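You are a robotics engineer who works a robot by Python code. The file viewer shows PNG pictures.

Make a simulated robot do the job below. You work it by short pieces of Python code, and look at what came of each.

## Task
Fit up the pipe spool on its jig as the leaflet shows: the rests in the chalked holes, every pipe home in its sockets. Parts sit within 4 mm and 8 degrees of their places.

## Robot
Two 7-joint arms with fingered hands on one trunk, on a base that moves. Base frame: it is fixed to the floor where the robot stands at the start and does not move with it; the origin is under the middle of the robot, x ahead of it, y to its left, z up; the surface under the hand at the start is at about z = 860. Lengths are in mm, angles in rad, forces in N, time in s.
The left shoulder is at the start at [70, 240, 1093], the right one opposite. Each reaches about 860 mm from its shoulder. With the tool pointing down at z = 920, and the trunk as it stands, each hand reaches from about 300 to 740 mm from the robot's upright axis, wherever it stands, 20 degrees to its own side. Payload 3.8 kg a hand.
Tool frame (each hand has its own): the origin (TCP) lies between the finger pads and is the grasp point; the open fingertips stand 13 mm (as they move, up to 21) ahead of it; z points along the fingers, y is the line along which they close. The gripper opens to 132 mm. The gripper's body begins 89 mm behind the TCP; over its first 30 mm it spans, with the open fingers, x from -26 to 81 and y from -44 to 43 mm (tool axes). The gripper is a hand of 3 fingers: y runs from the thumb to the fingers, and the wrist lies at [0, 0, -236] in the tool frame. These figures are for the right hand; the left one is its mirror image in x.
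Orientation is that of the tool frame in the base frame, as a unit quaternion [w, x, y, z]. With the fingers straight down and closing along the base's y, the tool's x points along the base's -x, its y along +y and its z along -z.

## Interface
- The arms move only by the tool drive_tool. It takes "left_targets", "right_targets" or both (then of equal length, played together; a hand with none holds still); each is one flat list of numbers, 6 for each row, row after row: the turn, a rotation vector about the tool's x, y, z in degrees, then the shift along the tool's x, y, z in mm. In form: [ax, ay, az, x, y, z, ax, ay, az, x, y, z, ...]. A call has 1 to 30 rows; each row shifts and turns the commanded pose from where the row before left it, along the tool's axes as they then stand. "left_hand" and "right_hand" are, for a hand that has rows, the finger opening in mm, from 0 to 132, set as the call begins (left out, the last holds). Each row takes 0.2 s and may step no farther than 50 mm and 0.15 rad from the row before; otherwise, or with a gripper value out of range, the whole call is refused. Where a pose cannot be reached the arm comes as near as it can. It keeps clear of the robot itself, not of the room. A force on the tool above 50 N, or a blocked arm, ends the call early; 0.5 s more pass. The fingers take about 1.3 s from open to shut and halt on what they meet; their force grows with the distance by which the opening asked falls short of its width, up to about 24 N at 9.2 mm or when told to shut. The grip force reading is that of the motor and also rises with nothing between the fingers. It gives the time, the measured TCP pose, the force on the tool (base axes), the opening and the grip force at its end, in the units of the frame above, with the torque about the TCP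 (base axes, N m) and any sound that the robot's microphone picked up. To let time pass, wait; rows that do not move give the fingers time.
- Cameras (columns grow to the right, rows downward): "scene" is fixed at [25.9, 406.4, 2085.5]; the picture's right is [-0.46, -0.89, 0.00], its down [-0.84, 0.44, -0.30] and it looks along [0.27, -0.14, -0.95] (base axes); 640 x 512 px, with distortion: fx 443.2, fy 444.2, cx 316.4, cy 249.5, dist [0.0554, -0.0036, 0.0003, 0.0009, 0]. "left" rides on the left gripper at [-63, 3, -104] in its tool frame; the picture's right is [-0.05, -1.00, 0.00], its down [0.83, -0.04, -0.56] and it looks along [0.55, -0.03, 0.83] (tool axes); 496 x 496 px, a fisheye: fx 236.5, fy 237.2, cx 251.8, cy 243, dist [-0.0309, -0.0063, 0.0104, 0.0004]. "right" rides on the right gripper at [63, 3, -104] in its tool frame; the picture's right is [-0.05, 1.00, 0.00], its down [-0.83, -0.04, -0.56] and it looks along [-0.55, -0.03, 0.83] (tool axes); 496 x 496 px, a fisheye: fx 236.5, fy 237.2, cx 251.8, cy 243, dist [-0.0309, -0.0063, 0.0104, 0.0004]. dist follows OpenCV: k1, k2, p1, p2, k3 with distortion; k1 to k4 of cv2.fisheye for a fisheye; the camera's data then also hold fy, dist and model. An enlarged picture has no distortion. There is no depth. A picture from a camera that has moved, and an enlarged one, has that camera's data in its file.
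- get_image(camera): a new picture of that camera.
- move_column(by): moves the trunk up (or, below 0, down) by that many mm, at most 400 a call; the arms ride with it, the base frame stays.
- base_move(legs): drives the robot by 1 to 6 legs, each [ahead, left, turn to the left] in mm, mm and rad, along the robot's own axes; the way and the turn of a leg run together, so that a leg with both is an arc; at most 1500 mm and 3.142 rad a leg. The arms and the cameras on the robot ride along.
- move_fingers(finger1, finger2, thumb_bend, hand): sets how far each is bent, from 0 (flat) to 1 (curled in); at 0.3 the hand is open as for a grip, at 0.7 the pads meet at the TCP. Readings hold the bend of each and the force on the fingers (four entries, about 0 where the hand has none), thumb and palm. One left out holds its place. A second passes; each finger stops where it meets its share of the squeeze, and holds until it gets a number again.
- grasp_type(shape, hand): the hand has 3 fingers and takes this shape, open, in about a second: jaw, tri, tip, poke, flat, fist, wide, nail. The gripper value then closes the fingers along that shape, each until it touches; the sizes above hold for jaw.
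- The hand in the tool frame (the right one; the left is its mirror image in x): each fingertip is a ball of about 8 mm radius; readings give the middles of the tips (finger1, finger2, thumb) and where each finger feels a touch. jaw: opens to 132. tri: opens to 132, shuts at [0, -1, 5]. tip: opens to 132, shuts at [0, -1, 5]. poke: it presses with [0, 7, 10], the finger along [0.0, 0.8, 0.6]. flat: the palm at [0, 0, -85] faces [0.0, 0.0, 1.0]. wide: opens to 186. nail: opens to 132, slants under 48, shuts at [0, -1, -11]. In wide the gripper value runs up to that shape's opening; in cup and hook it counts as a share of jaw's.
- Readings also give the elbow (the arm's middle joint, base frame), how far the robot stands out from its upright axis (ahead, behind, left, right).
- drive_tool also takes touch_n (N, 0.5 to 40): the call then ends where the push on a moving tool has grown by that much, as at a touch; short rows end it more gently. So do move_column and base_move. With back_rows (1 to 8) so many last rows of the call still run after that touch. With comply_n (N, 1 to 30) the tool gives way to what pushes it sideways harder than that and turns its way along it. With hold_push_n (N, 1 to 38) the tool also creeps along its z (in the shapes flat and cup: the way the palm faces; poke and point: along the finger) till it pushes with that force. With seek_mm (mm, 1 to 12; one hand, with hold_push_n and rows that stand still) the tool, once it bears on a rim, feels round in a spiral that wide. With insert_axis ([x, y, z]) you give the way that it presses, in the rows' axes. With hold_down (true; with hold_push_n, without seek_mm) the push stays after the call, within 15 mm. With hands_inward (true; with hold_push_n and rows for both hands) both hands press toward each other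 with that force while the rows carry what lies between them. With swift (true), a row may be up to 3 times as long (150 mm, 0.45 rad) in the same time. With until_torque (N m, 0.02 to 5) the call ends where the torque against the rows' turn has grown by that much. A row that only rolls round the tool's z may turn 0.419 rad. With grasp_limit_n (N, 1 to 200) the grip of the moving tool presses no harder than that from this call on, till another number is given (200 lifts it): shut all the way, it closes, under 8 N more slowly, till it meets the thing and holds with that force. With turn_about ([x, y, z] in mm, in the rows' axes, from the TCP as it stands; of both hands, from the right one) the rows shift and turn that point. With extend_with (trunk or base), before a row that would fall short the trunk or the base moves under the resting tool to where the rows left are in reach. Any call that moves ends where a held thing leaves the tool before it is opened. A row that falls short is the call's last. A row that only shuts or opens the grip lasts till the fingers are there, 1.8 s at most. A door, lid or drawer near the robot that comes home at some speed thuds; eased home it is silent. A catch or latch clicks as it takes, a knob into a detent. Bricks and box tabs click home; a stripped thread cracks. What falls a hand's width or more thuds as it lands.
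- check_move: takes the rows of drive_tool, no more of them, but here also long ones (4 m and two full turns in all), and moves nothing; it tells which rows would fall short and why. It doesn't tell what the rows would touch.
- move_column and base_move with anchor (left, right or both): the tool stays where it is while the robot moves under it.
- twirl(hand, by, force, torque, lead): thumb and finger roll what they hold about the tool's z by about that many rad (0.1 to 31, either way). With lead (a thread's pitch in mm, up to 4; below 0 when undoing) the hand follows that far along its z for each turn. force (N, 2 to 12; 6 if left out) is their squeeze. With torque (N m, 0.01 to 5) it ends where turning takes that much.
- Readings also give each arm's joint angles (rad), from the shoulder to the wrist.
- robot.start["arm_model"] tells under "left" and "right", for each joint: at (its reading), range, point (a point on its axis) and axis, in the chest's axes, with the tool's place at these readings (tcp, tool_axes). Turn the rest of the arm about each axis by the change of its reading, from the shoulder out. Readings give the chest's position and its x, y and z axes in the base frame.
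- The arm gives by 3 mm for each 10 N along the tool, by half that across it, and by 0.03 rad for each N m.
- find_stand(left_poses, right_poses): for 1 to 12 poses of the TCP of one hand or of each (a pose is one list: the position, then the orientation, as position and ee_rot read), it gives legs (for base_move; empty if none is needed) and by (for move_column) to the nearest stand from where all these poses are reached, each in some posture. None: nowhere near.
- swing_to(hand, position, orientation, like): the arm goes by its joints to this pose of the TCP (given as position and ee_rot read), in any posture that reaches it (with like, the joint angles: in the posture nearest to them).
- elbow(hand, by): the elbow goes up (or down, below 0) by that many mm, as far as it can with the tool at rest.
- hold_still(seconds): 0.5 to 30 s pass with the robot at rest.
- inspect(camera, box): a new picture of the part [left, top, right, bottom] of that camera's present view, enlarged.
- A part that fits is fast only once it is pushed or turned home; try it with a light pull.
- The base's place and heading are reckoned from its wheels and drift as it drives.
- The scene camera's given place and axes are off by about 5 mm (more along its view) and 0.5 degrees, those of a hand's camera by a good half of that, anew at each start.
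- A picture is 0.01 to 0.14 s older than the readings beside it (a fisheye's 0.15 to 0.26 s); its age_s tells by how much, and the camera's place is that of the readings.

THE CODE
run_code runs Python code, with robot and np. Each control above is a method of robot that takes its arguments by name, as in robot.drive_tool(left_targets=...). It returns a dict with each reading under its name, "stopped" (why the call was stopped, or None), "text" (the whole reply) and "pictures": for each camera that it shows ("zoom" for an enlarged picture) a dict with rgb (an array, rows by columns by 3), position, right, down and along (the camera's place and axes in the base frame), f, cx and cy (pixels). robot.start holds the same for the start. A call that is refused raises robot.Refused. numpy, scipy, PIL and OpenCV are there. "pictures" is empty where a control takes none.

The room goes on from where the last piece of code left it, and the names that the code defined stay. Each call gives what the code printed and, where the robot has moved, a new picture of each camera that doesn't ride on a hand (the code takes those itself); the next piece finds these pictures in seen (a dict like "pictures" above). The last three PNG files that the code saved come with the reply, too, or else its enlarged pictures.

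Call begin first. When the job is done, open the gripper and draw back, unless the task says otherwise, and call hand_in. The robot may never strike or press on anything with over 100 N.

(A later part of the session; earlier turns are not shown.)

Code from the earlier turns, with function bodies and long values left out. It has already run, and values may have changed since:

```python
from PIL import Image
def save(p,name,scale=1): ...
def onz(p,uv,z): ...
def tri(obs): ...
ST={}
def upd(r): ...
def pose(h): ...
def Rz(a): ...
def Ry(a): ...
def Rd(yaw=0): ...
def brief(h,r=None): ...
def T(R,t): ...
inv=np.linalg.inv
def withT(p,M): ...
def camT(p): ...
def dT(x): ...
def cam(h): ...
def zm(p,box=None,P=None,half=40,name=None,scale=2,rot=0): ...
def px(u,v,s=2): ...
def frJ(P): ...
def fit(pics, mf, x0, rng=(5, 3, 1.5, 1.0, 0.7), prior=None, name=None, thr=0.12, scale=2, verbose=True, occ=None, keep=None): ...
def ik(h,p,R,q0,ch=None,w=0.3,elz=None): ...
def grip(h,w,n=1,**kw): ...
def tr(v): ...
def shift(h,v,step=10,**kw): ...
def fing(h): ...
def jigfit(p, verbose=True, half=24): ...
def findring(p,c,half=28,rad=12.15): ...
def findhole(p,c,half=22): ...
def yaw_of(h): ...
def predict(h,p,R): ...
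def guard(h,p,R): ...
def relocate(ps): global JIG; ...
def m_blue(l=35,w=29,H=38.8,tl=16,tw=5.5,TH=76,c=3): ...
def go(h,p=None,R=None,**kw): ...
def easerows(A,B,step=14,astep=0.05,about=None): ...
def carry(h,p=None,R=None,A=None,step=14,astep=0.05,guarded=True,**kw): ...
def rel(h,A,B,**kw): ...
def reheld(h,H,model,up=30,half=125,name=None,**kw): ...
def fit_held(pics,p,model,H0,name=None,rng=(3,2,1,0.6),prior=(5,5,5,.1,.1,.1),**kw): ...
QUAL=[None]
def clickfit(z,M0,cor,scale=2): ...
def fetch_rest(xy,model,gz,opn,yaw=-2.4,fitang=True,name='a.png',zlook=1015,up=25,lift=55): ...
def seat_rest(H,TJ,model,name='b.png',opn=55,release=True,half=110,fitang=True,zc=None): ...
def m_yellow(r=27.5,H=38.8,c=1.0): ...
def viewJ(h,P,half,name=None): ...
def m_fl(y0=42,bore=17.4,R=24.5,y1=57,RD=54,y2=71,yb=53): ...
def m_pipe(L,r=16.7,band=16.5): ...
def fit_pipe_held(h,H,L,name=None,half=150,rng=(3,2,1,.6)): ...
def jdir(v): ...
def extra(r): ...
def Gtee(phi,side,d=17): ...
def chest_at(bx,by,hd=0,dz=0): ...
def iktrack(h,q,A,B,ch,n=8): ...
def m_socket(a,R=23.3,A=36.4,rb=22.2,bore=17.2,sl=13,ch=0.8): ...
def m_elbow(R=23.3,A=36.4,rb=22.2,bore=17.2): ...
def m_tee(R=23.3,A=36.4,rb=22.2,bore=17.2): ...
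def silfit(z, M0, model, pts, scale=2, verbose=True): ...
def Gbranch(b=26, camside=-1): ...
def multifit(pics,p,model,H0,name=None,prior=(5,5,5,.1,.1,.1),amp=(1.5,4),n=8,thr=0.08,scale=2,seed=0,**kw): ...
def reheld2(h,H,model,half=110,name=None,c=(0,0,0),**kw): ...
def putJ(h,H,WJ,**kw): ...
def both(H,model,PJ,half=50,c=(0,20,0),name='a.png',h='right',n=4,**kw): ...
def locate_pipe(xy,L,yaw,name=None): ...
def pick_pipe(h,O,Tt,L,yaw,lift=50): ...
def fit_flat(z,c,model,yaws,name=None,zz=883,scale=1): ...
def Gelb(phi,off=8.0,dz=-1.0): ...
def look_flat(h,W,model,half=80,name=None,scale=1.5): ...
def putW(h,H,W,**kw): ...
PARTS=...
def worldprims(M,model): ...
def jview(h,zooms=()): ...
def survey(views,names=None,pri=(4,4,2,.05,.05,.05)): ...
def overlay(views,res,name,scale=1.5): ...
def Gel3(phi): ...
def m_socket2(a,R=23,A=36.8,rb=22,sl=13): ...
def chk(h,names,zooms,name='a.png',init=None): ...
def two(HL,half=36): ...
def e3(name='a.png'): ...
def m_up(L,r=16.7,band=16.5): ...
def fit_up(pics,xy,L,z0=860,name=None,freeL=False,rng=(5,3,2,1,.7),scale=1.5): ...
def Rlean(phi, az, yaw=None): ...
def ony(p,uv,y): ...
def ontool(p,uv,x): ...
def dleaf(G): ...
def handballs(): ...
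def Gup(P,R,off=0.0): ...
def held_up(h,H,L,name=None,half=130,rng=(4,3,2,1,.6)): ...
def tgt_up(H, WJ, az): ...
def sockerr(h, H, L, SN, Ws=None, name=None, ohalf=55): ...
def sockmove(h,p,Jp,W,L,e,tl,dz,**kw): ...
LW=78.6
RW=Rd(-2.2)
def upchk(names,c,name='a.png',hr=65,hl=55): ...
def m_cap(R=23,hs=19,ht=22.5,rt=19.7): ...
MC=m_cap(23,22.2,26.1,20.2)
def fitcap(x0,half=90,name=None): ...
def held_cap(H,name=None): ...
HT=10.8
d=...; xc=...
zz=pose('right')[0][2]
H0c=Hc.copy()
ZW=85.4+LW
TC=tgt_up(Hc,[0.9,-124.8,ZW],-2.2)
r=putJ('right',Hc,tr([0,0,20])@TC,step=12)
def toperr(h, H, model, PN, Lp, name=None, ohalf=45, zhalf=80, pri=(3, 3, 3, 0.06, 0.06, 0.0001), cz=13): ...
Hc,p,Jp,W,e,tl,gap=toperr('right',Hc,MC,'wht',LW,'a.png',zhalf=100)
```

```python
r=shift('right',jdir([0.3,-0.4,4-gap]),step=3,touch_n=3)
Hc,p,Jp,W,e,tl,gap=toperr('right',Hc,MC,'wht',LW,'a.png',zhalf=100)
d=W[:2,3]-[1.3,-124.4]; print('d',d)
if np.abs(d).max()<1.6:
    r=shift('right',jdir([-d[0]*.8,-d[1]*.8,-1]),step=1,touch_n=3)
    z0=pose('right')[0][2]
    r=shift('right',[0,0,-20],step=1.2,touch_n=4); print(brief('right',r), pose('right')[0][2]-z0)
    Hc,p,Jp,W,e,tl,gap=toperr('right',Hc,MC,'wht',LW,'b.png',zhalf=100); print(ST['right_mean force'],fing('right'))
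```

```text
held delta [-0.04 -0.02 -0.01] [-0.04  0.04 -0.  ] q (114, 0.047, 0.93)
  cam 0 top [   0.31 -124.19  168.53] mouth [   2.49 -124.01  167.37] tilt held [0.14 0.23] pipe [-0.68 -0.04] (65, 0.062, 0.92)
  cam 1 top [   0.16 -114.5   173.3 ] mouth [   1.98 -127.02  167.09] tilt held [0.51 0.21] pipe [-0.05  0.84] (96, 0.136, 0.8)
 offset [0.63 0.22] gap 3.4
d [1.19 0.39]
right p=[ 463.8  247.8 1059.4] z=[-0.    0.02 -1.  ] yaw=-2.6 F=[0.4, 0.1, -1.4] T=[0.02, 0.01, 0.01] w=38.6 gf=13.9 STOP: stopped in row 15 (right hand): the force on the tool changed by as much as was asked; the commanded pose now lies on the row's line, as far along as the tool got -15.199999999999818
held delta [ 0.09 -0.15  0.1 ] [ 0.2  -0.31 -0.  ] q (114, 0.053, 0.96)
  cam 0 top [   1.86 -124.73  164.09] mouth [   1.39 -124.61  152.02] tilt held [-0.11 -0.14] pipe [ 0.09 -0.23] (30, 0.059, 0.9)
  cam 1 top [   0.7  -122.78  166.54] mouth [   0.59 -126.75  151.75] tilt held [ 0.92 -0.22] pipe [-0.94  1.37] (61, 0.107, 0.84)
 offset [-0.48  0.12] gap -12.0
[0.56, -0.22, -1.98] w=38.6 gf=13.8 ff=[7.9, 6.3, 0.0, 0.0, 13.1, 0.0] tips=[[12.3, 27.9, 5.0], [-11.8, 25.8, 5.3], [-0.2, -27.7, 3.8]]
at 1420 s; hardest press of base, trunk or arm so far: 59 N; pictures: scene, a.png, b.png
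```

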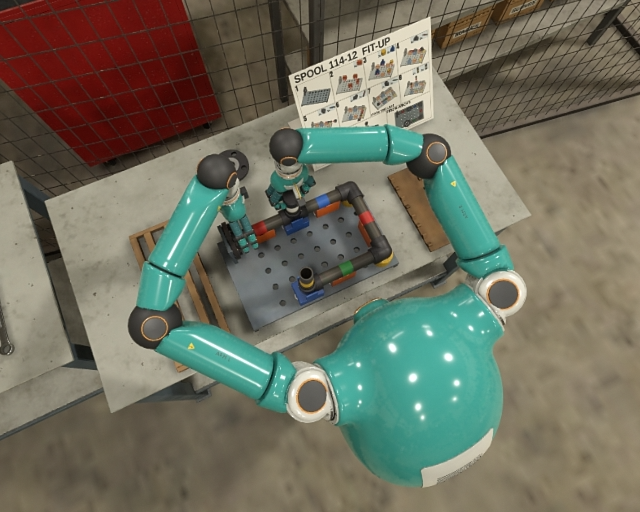

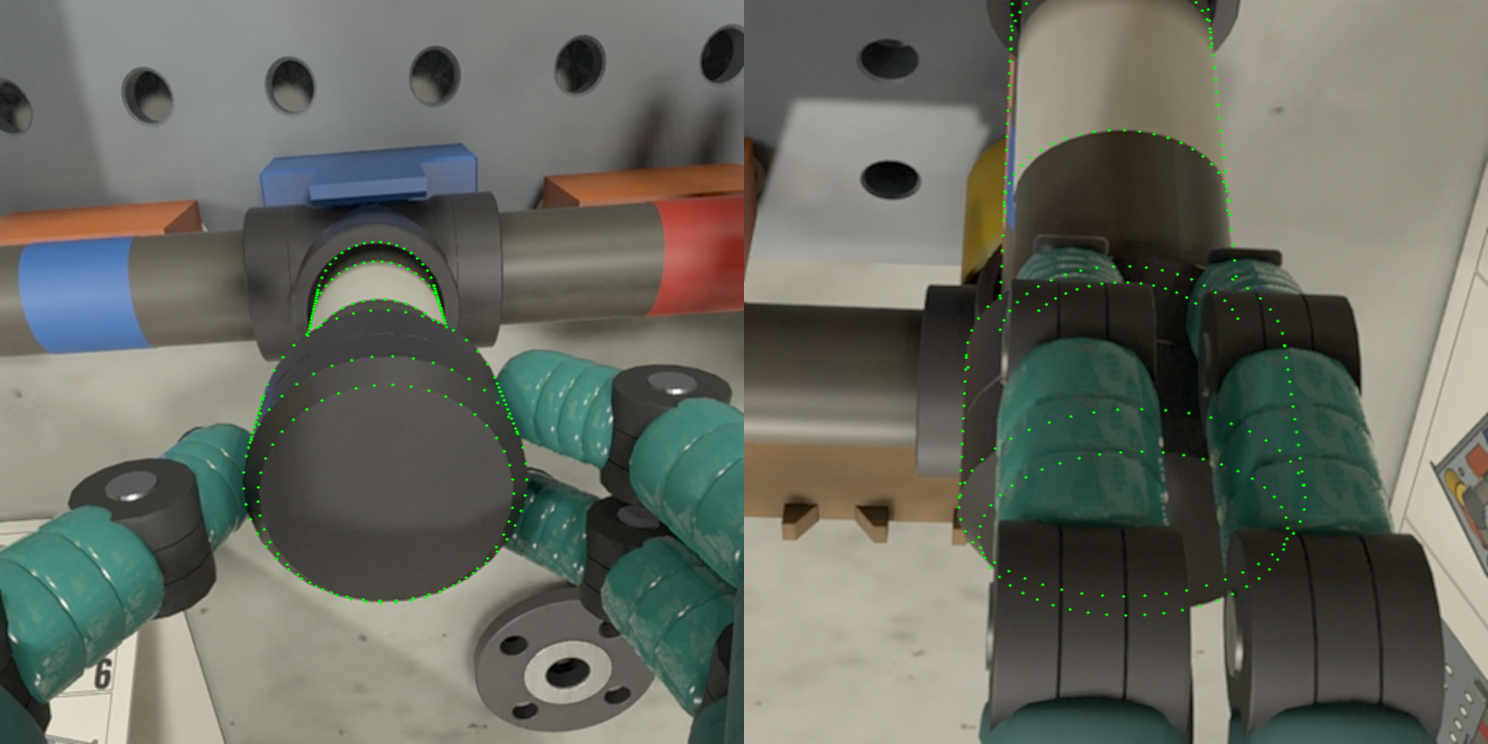

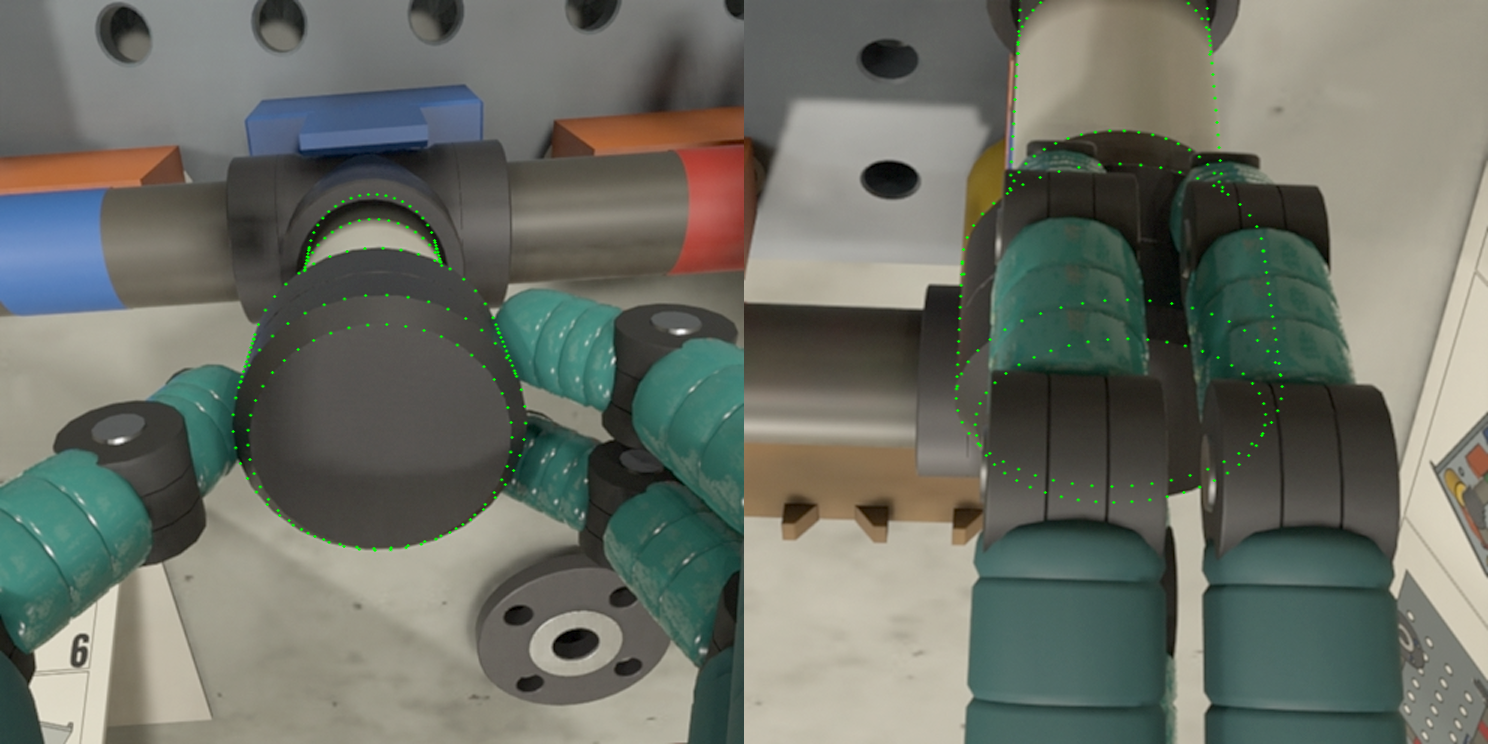

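```python
z0=pose('right')[0][2]
r=shift('right',[0,0,-2.2],step=0.6,touch_n=9); upd(robot.hold_still(seconds=0.5)); print(pose('right')[0][2]-z0,ST['right_mean force'],r['stopped'])
Hc,p=held_cap(Hc); Jp=jigfit(p); print((inv(Jp)@p['Tt']@Hc)[:3,3])
for w in (38,44,50,70): grip('right',w,2)
r=shift('right',[0,0,45],step=6,touch_n=3)
r=go('right',frJ([0,-215,225]),Rd(88),hand=110,step=15); print(brief('right',r),ST['right_joint angles'],ST['right_elbow'])
PARTS['cap']=(tr([0,-125,ZW-13]),MC)
res=upchk(['cap','wht','tee'],[0,-125,125])
```

```text
-0.40000000000009095 [0.64, 0.24, 2.16] None
held delta [-0.04  0.06  0.49] [-0.03  0.19 -0.  ] q (113, 0.053, 0.91)
 axis [-0.15  0.04] foot [ 463.94  249.6  1044.81]
jig n 15 res 0.06 d at tcp [ 0.57 -1.81 -0.28]
[   1.34 -124.69  152.17]
right p=[ 460.6  157.2 1116.3] z=[-0.  0. -1.] yaw=88.4 F=[-0.5, -0.7, -0.2] T=[0.0, -0.01, 0.06] w=109.7 gf=0.1 [2.346, 0.773, -1.281, 1.349, 1.969, -1.836, -1.95] [323.1, -91.2, 1265.1]
jig n 15 res 0.06 d at tcp [-0.31 -1.6  -0.12]
jig n 16 res 0.08 d at tcp [ 1.02 -0.64  0.29]
cap [-0.5   1.1   2.25] [ 0.75 -0.13  0.  ] (146, 0.089, 0.87)
wht [-0.02 -1.57  4.82] [ 1.63 -0.42 -0.  ] (65, 0.043, 0.94)
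tee [ 0.23 -0.13  0.52] [-0.46 -0.06  0.26] (191, 0.113, 0.71)
cap [ 1.32 -1.18  0.86] [ 1.06  0.09 -0.03] (134, 0.103, 0.87)
wht [1.53 2.65 3.89] [-2.25 -0.38  0.01] (84, 0.059, 0.94)
tee [0.18 2.66 4.66] [-1.49  1.54 -2.18] (145, 0.135, 0.74)
cap [-0.53  1.04  2.38] [ 0.77  0.1  -0.03] (211, 0.105, 0.81)
wht [0.63 0.51 2.12] [-2.49  1.99 -0.01] (115, 0.186, 0.66)
tee [0.43 1.25 0.23] [ 0.93 -0.21 -0.3 ] (294, 0.178, 0.65)
at 1432 s; hardest press of base, trunk or arm so far: 59 N; pictures: scene, a.png
```

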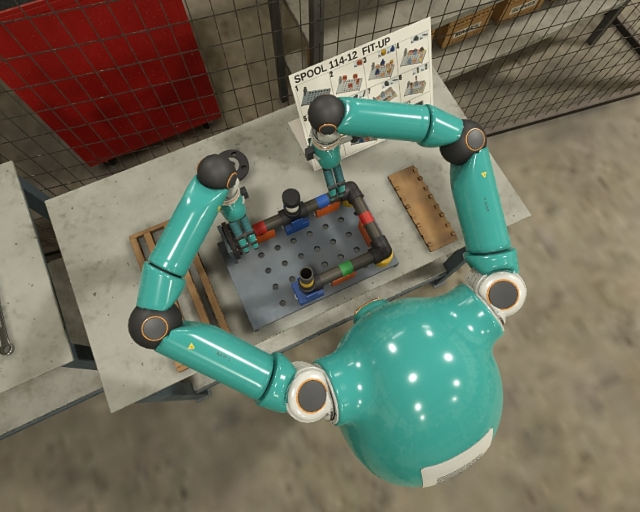

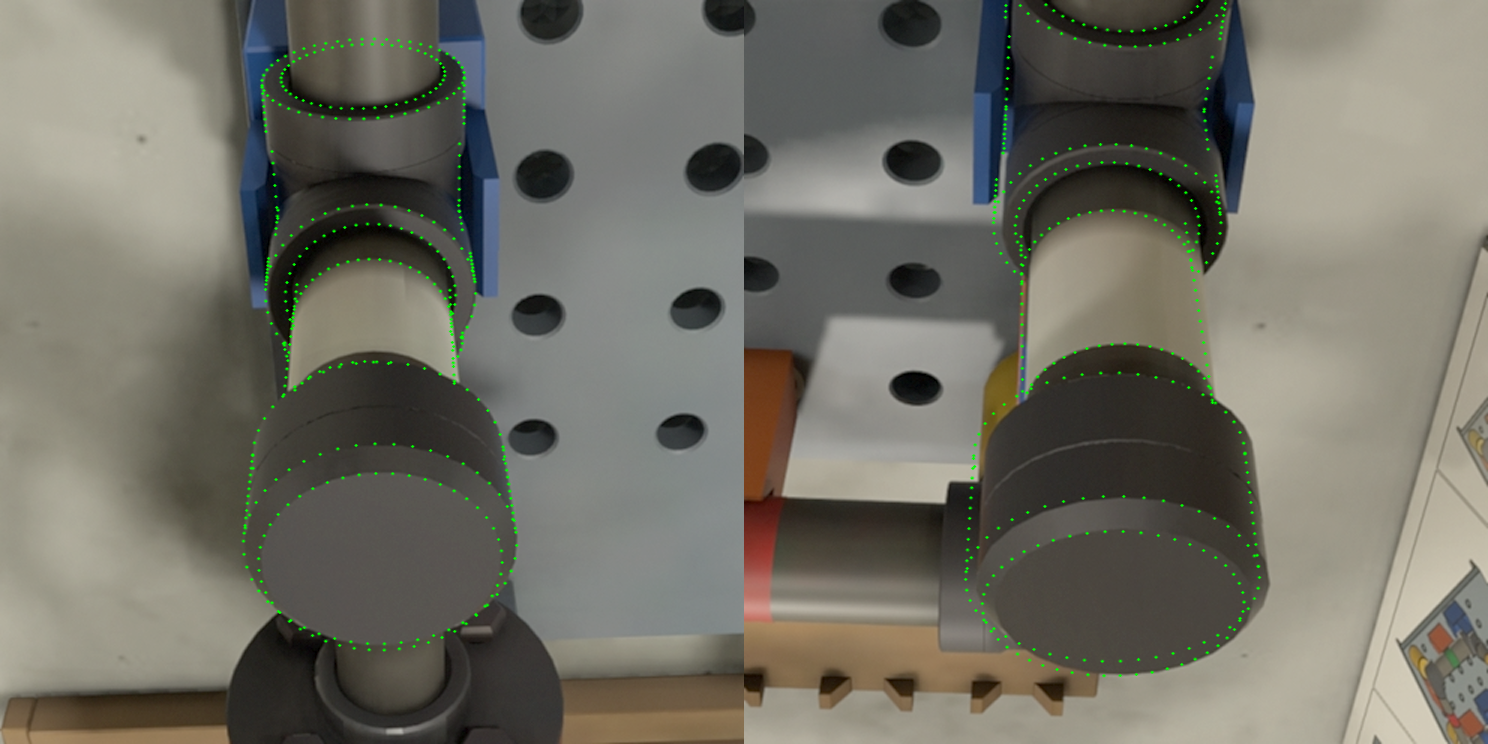

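```python
r=go('right',[420,40,1140],Rd(60),step=20); print(brief('right',r),ST['right_joint angles'],ST['right_elbow'])
r=go('left',[520,470,1110],Rd(30),hand=132,step=20); print(brief('left',r),ST['left_joint angles'],ST['left_elbow'])
r=upd(robot.base_move(legs=[[25,-60,0]])); print(r['stopped'],ST['robot x, y, heading'],pose('right')[0],pose('left')[0])
ps=[cam('left'),cam('right')]; pf1=ps[0]
r=go('left',[640,345,1010],Rlean(22,-2.2),step=15,touch_n=10); print(brief('left',r),ST['left_joint angles'],ST['left_elbow'])
ps.append(cam('left')); relocate(ps); p=ps[-1]; save(p,'l.png',1.5)
zf=zm(p,P=[716,334,880],half=70,name='a.png',scale=2)
```

```text
right p=[ 418.4   41.1 1141.2] z=[ 0.  0. -1.] yaw=59.6 F=[-0.3, 0.1, -0.7] T=[0.01, -0.01, 0.0] w=109.7 gf=0.1 [2.344, 1.141, -1.262, 1.649, 2.063, -1.878, -1.487] [273.4, -202.4, 1271.8]
left p=[ 520.7  470.4 1111.8] z=[-0.  0. -1.] yaw=29.9 F=[-0.3, 0.3, 0.1] T=[-0.02, 0.0, -0.02] w=131.8 gf=0.3 [2.311, 1.204, -1.419, 1.253, -1.239, 1.89, -0.447] [277.5, 605.2, 1245.1]
None [-12.1, 134.7, 0.004] [ 444.4  -21.4 1140.7] [ 546.8  408.3 1110. ]
left p=[ 639.5  346.3 1009.4] z=[ 0.37 -0.01 -0.93] yaw=-2.3 F=[-0.8, -0.2, -0.8] T=[0.0, 0.0, -0.02] w=131.8 gf=0.0 [2.108, 1.143, -1.401, 1.471, -1.574, 1.379, -0.794] [326.6, 540.8, 1196.2]
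jig not seen 0
jig not seen 0
yaws [-2.36 -2.25] sd [0.47 0.02 0.14] JIG [469.11 371.73 892.33  -2.3   50.  ]
at 1446 s; hardest press of base, trunk or arm so far: 59 N; pictures: scene, l.png, a.png
```

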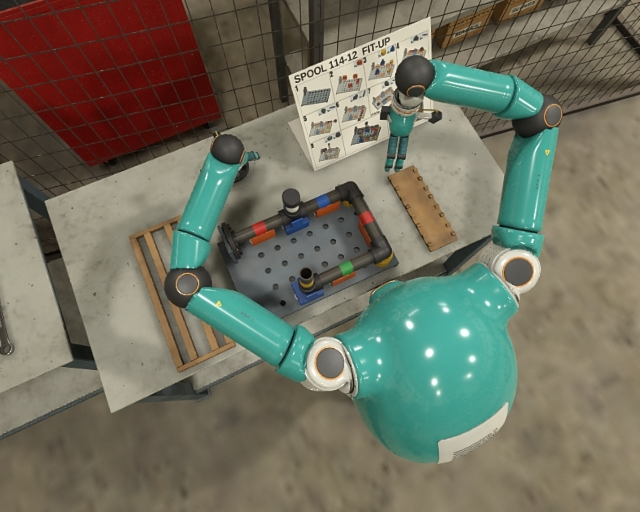

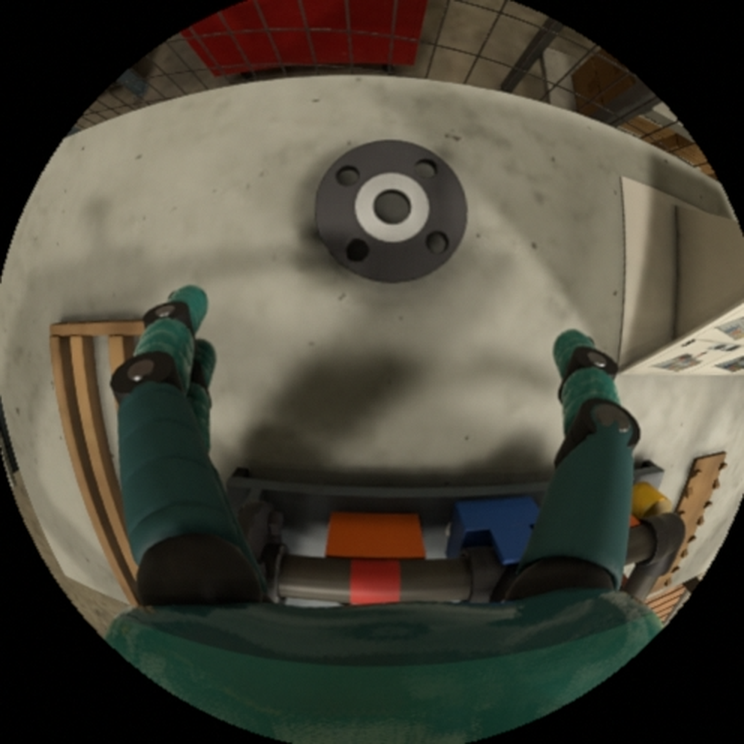

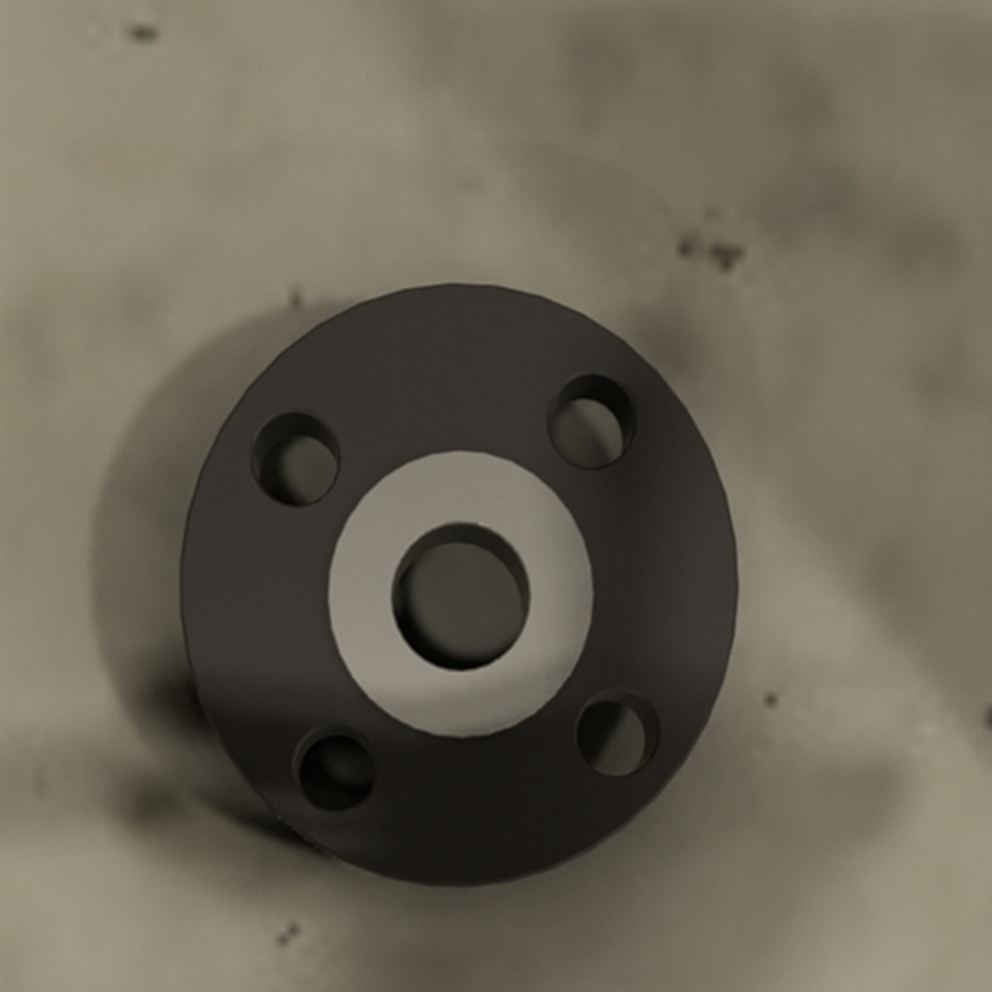

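```python
R_=Ry(-18)@Rd(95)
print(predict('left',np.array([670,490,950.]),R_)[-1])
r=go('left',[650,470,1010],Ry(-20)@Rd(60),hand=110,step=15,touch_n=10)
r=go('left',[670,490,945],R_,step=12,touch_n=5); print(brief('left',r),ST['left_joint angles'],ST['left_elbow'])
p=cam('left'); zf2=zm(p,P=[716,334,875],half=65,name='b.png',scale=2); save(p,'l.png',1.5)
```

```text
(array([ 1.95,  1.23, -1.43,  1.18, -1.49,  1.29,  0.49]), 0.000370141916574626, array([ 310.18,  574.18, 1166.08]))
left p=[670.  491.4 944.8] z=[ 0.31  0.   -0.95] yaw=95.3 F=[-0.3, -0.1, -0.9] T=[0.01, 0.0, 0.0] w=107.8 gf=0.1 [1.927, 1.227, -1.435, 1.182, -1.499, 1.265, 0.489] [309.6, 574.5, 1168.5]
at 1455 s; hardest press of base, trunk or arm so far: 59 N; pictures: scene, b.png, l.png
```

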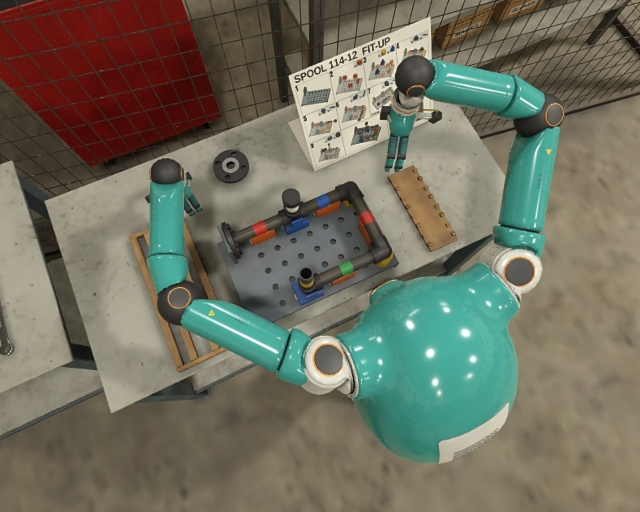

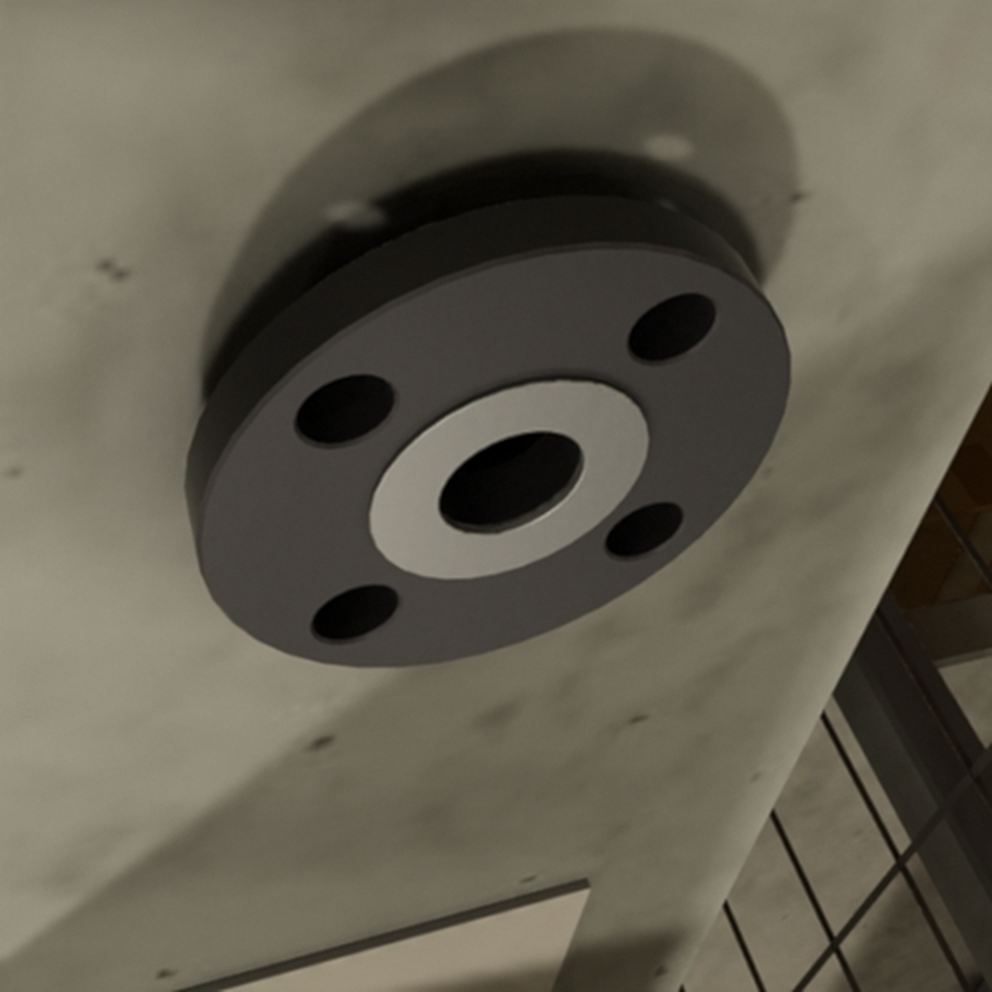

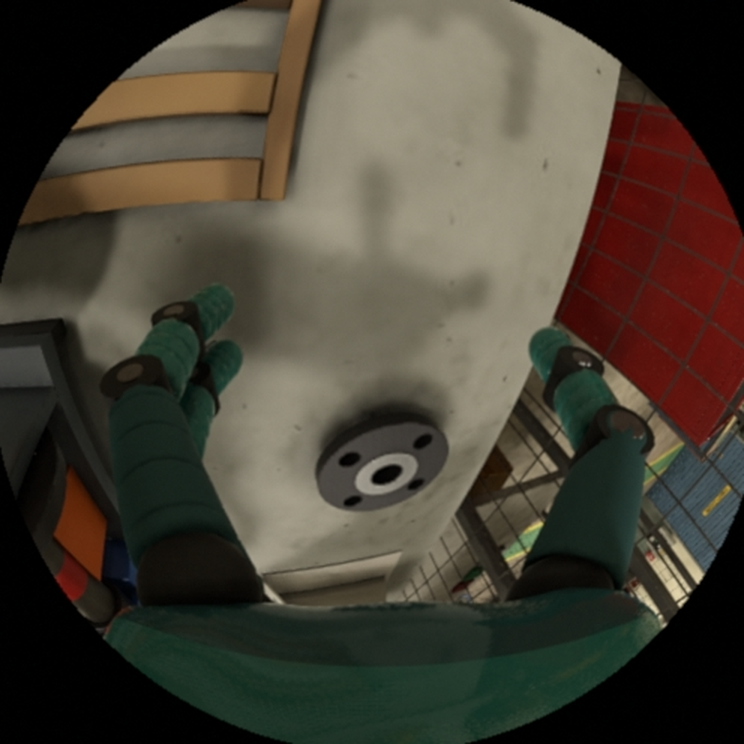

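```python
def m_fl(R=54,z0=5,z1=17.5,rf=25.4,zf=19,rb=13.3,bc=39.7,rh=8):
    m=[('cyl',[0,0,z0],[0,0,z1],R,{'n':6}),('circ',[0,0,zf],[0,0,1],rf),('circ',[0,0,zf],[0,0,1],rb)]
    for a in (45,135,225,315): m.append(('circ',[bc*np.cos(np.radians(a)),bc*np.sin(np.radians(a)),z1+.05],[0,0,1],rh))
    return m
cA=tri([(zf,px(460,595,2)),(zf2,px(511,482,2))]); print(cA)
hs=[onz(zf,px(*uv,2),cA[0][2]-1.6) for uv in [(296,459),(592,421),(618,732),(335,768)]]
print([ (np.degrees(np.arctan2(*(h-cA[0])[[1,0]])).round(1),np.linalg.norm((h-cA[0])[:2]).round(1)) for h in hs])
yaw0=np.mean([(np.degrees(np.arctan2(*(h-cA[0])[[1,0]]))%90)-45 for h in hs]); zt=cA[0][2]-860
x=fit([zf,zf2],lambda x:(T(Rz(x[2]),[x[0],x[1],860]),m_fl(*x[3:])),[cA[0][0],cA[0][1],yaw0,54,zt-14,zt-1.6,25.4,zt,13.3,39.7,8],rng=(5,3,2,1,.7),prior=[5,5,5,3,4,3,2,3,1,2,1],name='a.png',scale=1.5,thr=0.05); xf_=x
```

```text
(array([715.74, 336.71, 887.51]), [0.7531448756160233, 0.7531448756163689])
[(np.float64(51.9), np.float64(39.5)), (np.float64(-37.5), np.float64(39.6)), (np.float64(-126.8), np.float64(39.2)), (np.float64(141.7), np.float64(39.1))]
fit [715.23, 336.21, 7.27, 53.78, 14.28, 25.52, 25.38, 27.45, 12.95, 39.6, 7.67] n [223, 369] med 0.111 in 0.84
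at 1455 s; hardest press of base, trunk or arm so far: 59 N; pictures: a.png
```

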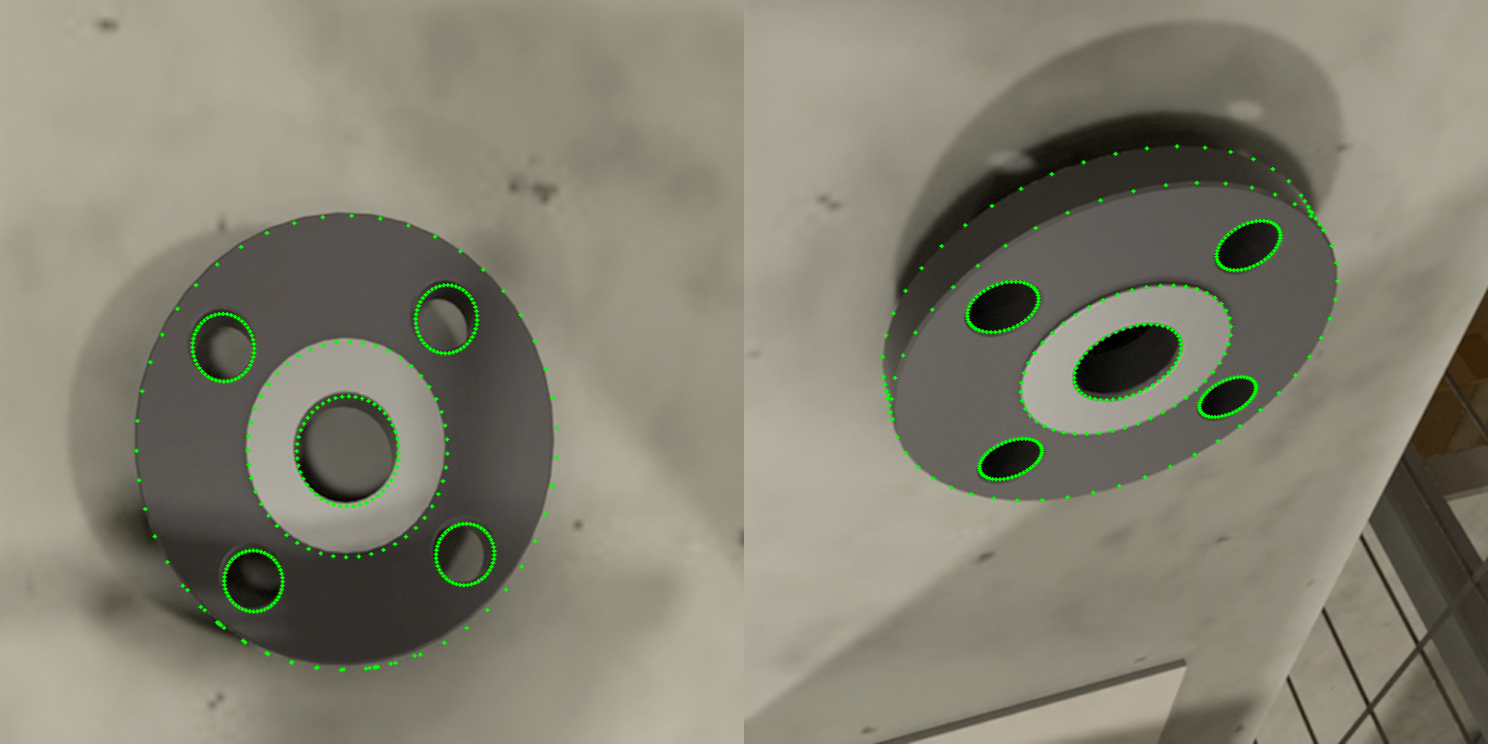

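```python
MF=m_fl(53.9,14,25.7,25.4,27.4,13.1,39.6,7.8)
RF=Rlean(21,-2.2)
G=Gup([715.4,336.3,876.5],RF); print(ik('left',G[:3,3],G[:3,:3],np.array(ST['left_joint angles'])))
r=go('left',[670,440,985],Ry(-20)@Rd(50),hand=132,step=15,touch_n=8)
r=go('left',G[:3,3]+[0,0,60],RF,step=15,touch_n=5); print(brief('left',r),ST['left_joint angles'],ST['left_elbow'])
def fitfl(x0,half=130,name=None,rng=(4,2,1,.7)):
    p=cam('left'); z=zm(p,P=np.r_[x0[:2],885],half=half)
    return fit([z],lambda x:(T(Rz(x[3]),x[:3]),MF),x0,rng=rng,prior=[6,6,1,6],name=name,scale=1.5,thr=0.05),p
xf,p=fitfl([715.4,336.3,860,7.3],110,'a.png'); save(p,'l.png',2)
```

```text
(array([ 1.92,  0.87, -1.5 ,  1.06, -1.61,  1.13, -0.96]), 0.001456434736222226, array([ 367.21,  480.1 , 1134.49]))
left p=[714.  335.1 940.5] z=[ 0.36 -0.01 -0.93] yaw=-2.3 F=[0.4, 0.3, -0.5] T=[0.0, 0.03, -0.05] w=132.1 gf=0.1 [1.983, 0.892, -1.41, 1.047, -1.613, 1.262, -0.991] [366.6, 481.2, 1154.9]
fit [715.6, 335.02, 858.17, 7.17] n [323] med 0.115 in 0.81
at 1464 s; hardest press of base, trunk or arm so far: 59 N; pictures: scene, a.png, l.png
```

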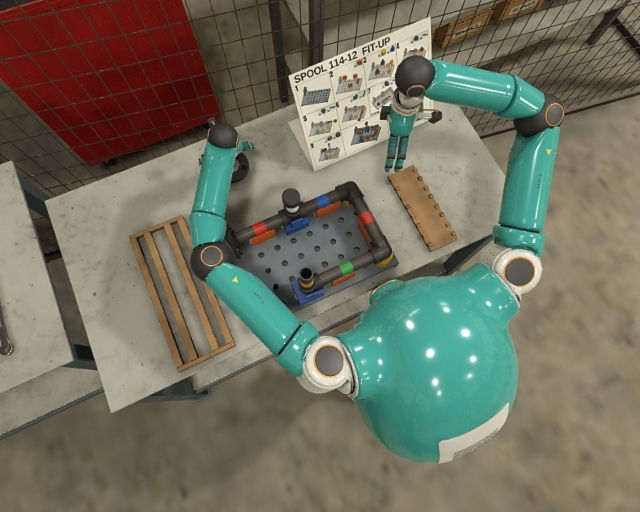

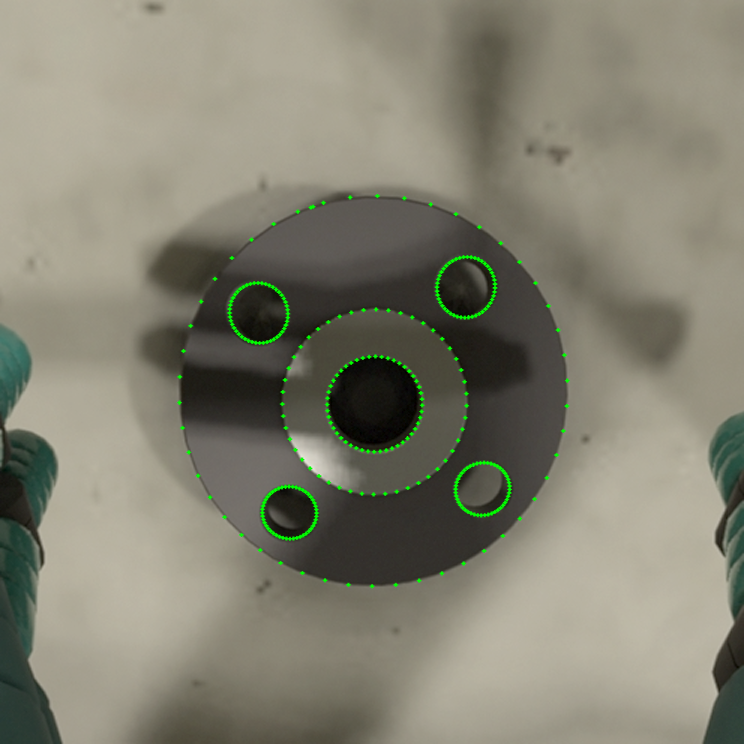

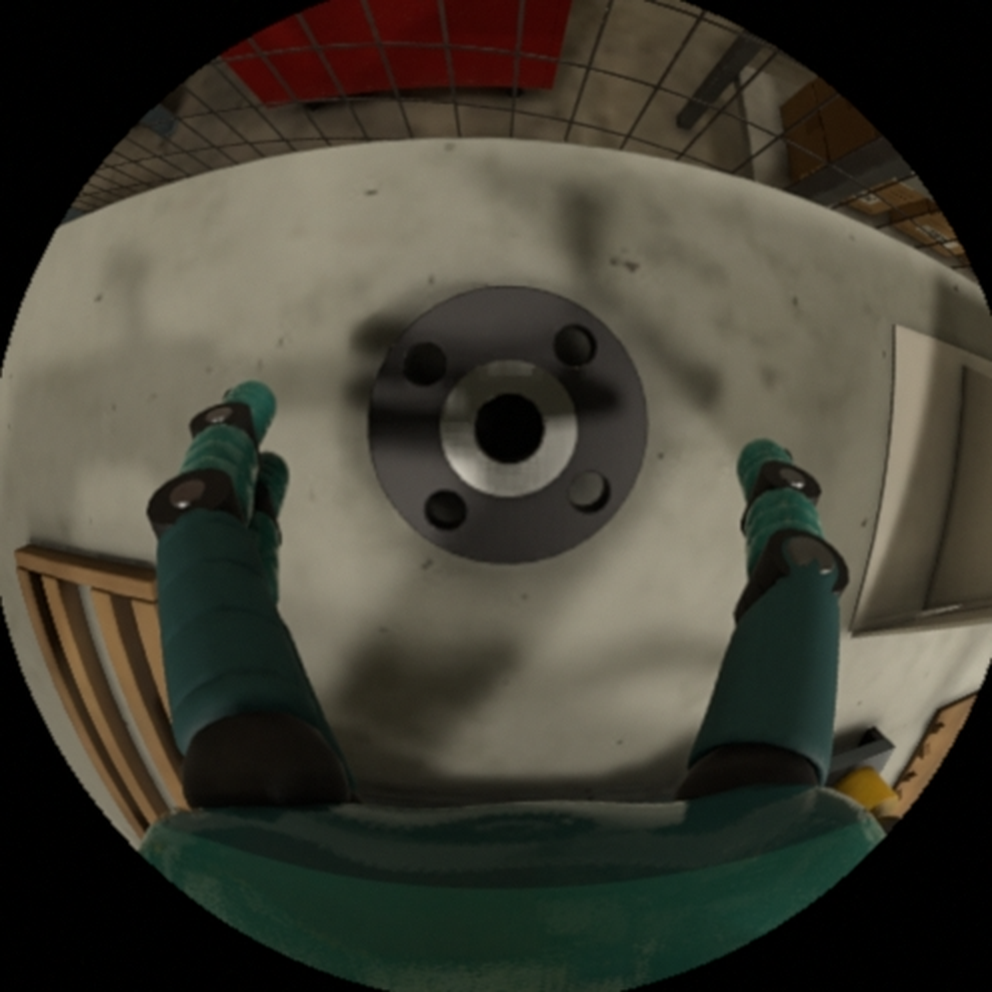

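```python
G=Gup([xf[0],xf[1],xf[2]+19],RF)
r=rel('left',p['Tt'],G,step=5,touch_n=3); print(brief('left',r),ST['left_elbow'])
xf,p=fitfl(xf,150); d=inv(p['Tt'])@np.r_[xf[:3]+[0,0,19],1]; print(d)
if np.abs(d[:3]-[0,0,4.5]).max()<3:
    grip('left',112,2); print(fing('left')); grip('left',99,4); print(fing('left'),ST['left_mean force'])
    r=shift('left',[-48,0,0],step=4,touch_n=14); print(brief('left',r),ST['left_elbow'])
    if not r['stopped']:
        r=shift('left',[-46,0,0],step=4,touch_n=14); print(brief('left',r),ST['left_elbow'])
    p=cam('left'); save(p,'l.png',2); print(ST['left_mean force'],fing('left'))
```

```text
left p=[716.1 336.2 882.8] z=[ 0.36 -0.02 -0.93] yaw=-2.3 F=[0.1, -0.4, -0.1] T=[-0.01, 0.01, 0.03] w=132.1 gf=0.0 [369.6, 484.3, 1132.8]
fit [717.54, 336.71, 859.15, 7.2] n [324] med 0.144 in 0.73
[0.85 0.   5.26 1.  ]
w=108.7 gf=0.0 ff=[0.0, 0.0, 0.1, 0.0, 0.0, 0.0] tips=[[-12.5, 64.4, 4.7], [12.6, 63.4, 4.4], [0.2, -66.1, 4.0]]
w=101.9 gf=8.4 ff=[4.6, 4.7, 0.1, 0.0, 8.4, 0.0] tips=[[-12.9, 58.6, 5.6], [11.9, 58.7, 5.4], [-0.1, -60.5, 4.7]] [0.02, 0.42, 0.37]
left p=[667.1 332.8 882.5] z=[ 0.36 -0.02 -0.93] yaw=-2.3 F=[3.2, 0.6, 2.5] T=[0.05, -0.02, -0.03] w=102.4 gf=8.3 [346.3, 517.7, 1142.2]
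left p=[621.8 333.7 883.6] z=[ 0.36 -0.02 -0.93] yaw=-2.4 F=[2.9, 0.2, 1.6] T=[0.03, 0.01, 0.02] w=102.4 gf=9.0 [332.2, 549.3, 1150.9]
[2.23, -0.65, 0.77] w=102.4 gf=8.5 ff=[3.8, 3.4, 0.0, 0.0, 7.7, 0.0] tips=[[-11.9, 59.2, 5.3], [11.9, 58.7, 5.4], [-0.1, -60.5, 4.7]]
at 1477 s; hardest press of base, trunk or arm so far: 59 N; pictures: scene, l.png
```

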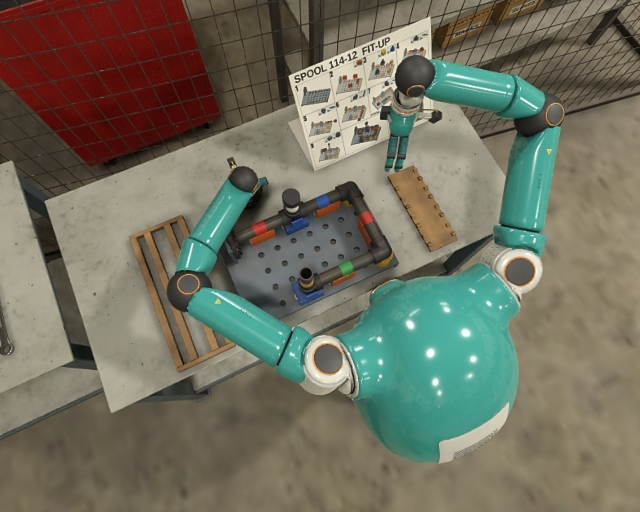

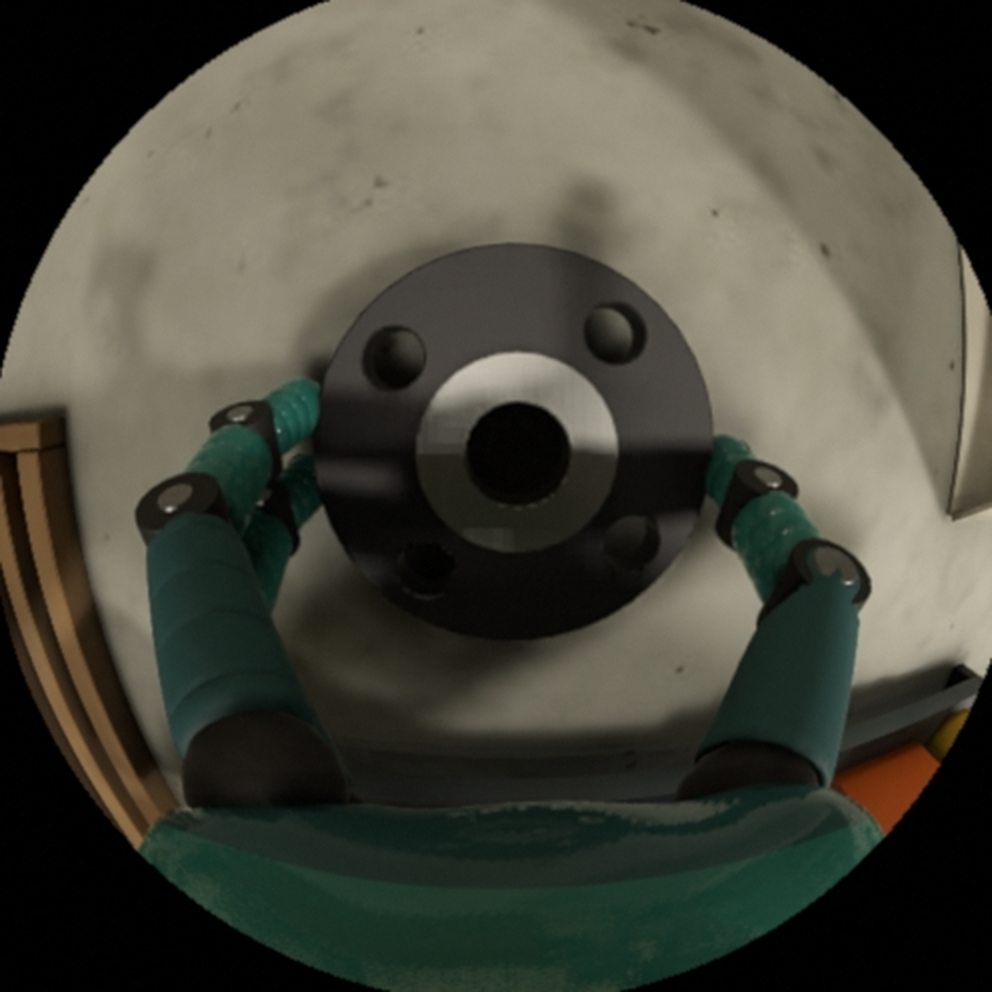

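```python
for uv in [(238,413),(175,497)]: print(ontool(p,px(*uv,2),-22).round())
for uv in [(768,476),(838,568)]: print(ontool(p,px(*uv,2),-10).round())
grip('left',112,2); grip('left',130,2)
r=shift('left',[0,0,40],step=6,touch_n=4)
RV=Rd(7.2); print(predict('left',np.array([622,334,925.]),RV)[-1])
r=go('left',[622,334,925],RV,step=10,touch_n=5); print(brief('left',r),ST['left_joint angles'],ST['left_elbow'])
xf,p=fitfl([622.5,334,860,7.2],130,'a.png',rng=(6,4,2,1,.7))
print(ik('left',np.array([622,334,874.]),RV,np.array(ST['left_joint angles'])))
```

```text
[-22.  61. -21.]
[-22.  58. -52.]
[-10. -61. -18.]
[-10. -62. -51.]
(array([ 1.97,  0.9 , -1.4 ,  1.09, -1.42,  1.57, -0.82]), 0.0009038838672040993, array([ 363.06,  483.58, 1156.66]))
left p=[621.2 332.  924.6] z=[ 0.  0. -1.] yaw=7.5 F=[0.3, 0.1, -0.3] T=[0.0, 0.0, 0.0] w=130.1 gf=0.0 [1.988, 0.902, -1.424, 1.1, -1.4, 1.562, -0.812] [361.7, 487.9, 1158.1]
fit [623.27, 333.51, 858.54, 7.33] n [339] med 0.166 in 0.73
(array([ 1.91,  0.88, -1.44,  1.1 , -1.43,  1.47, -0.82]), 5.387644754709912e-05, array([ 364.79,  484.56, 1135.18]))
at 1483 s; hardest press of base, trunk or arm so far: 59 N; pictures: scene, a.png
```

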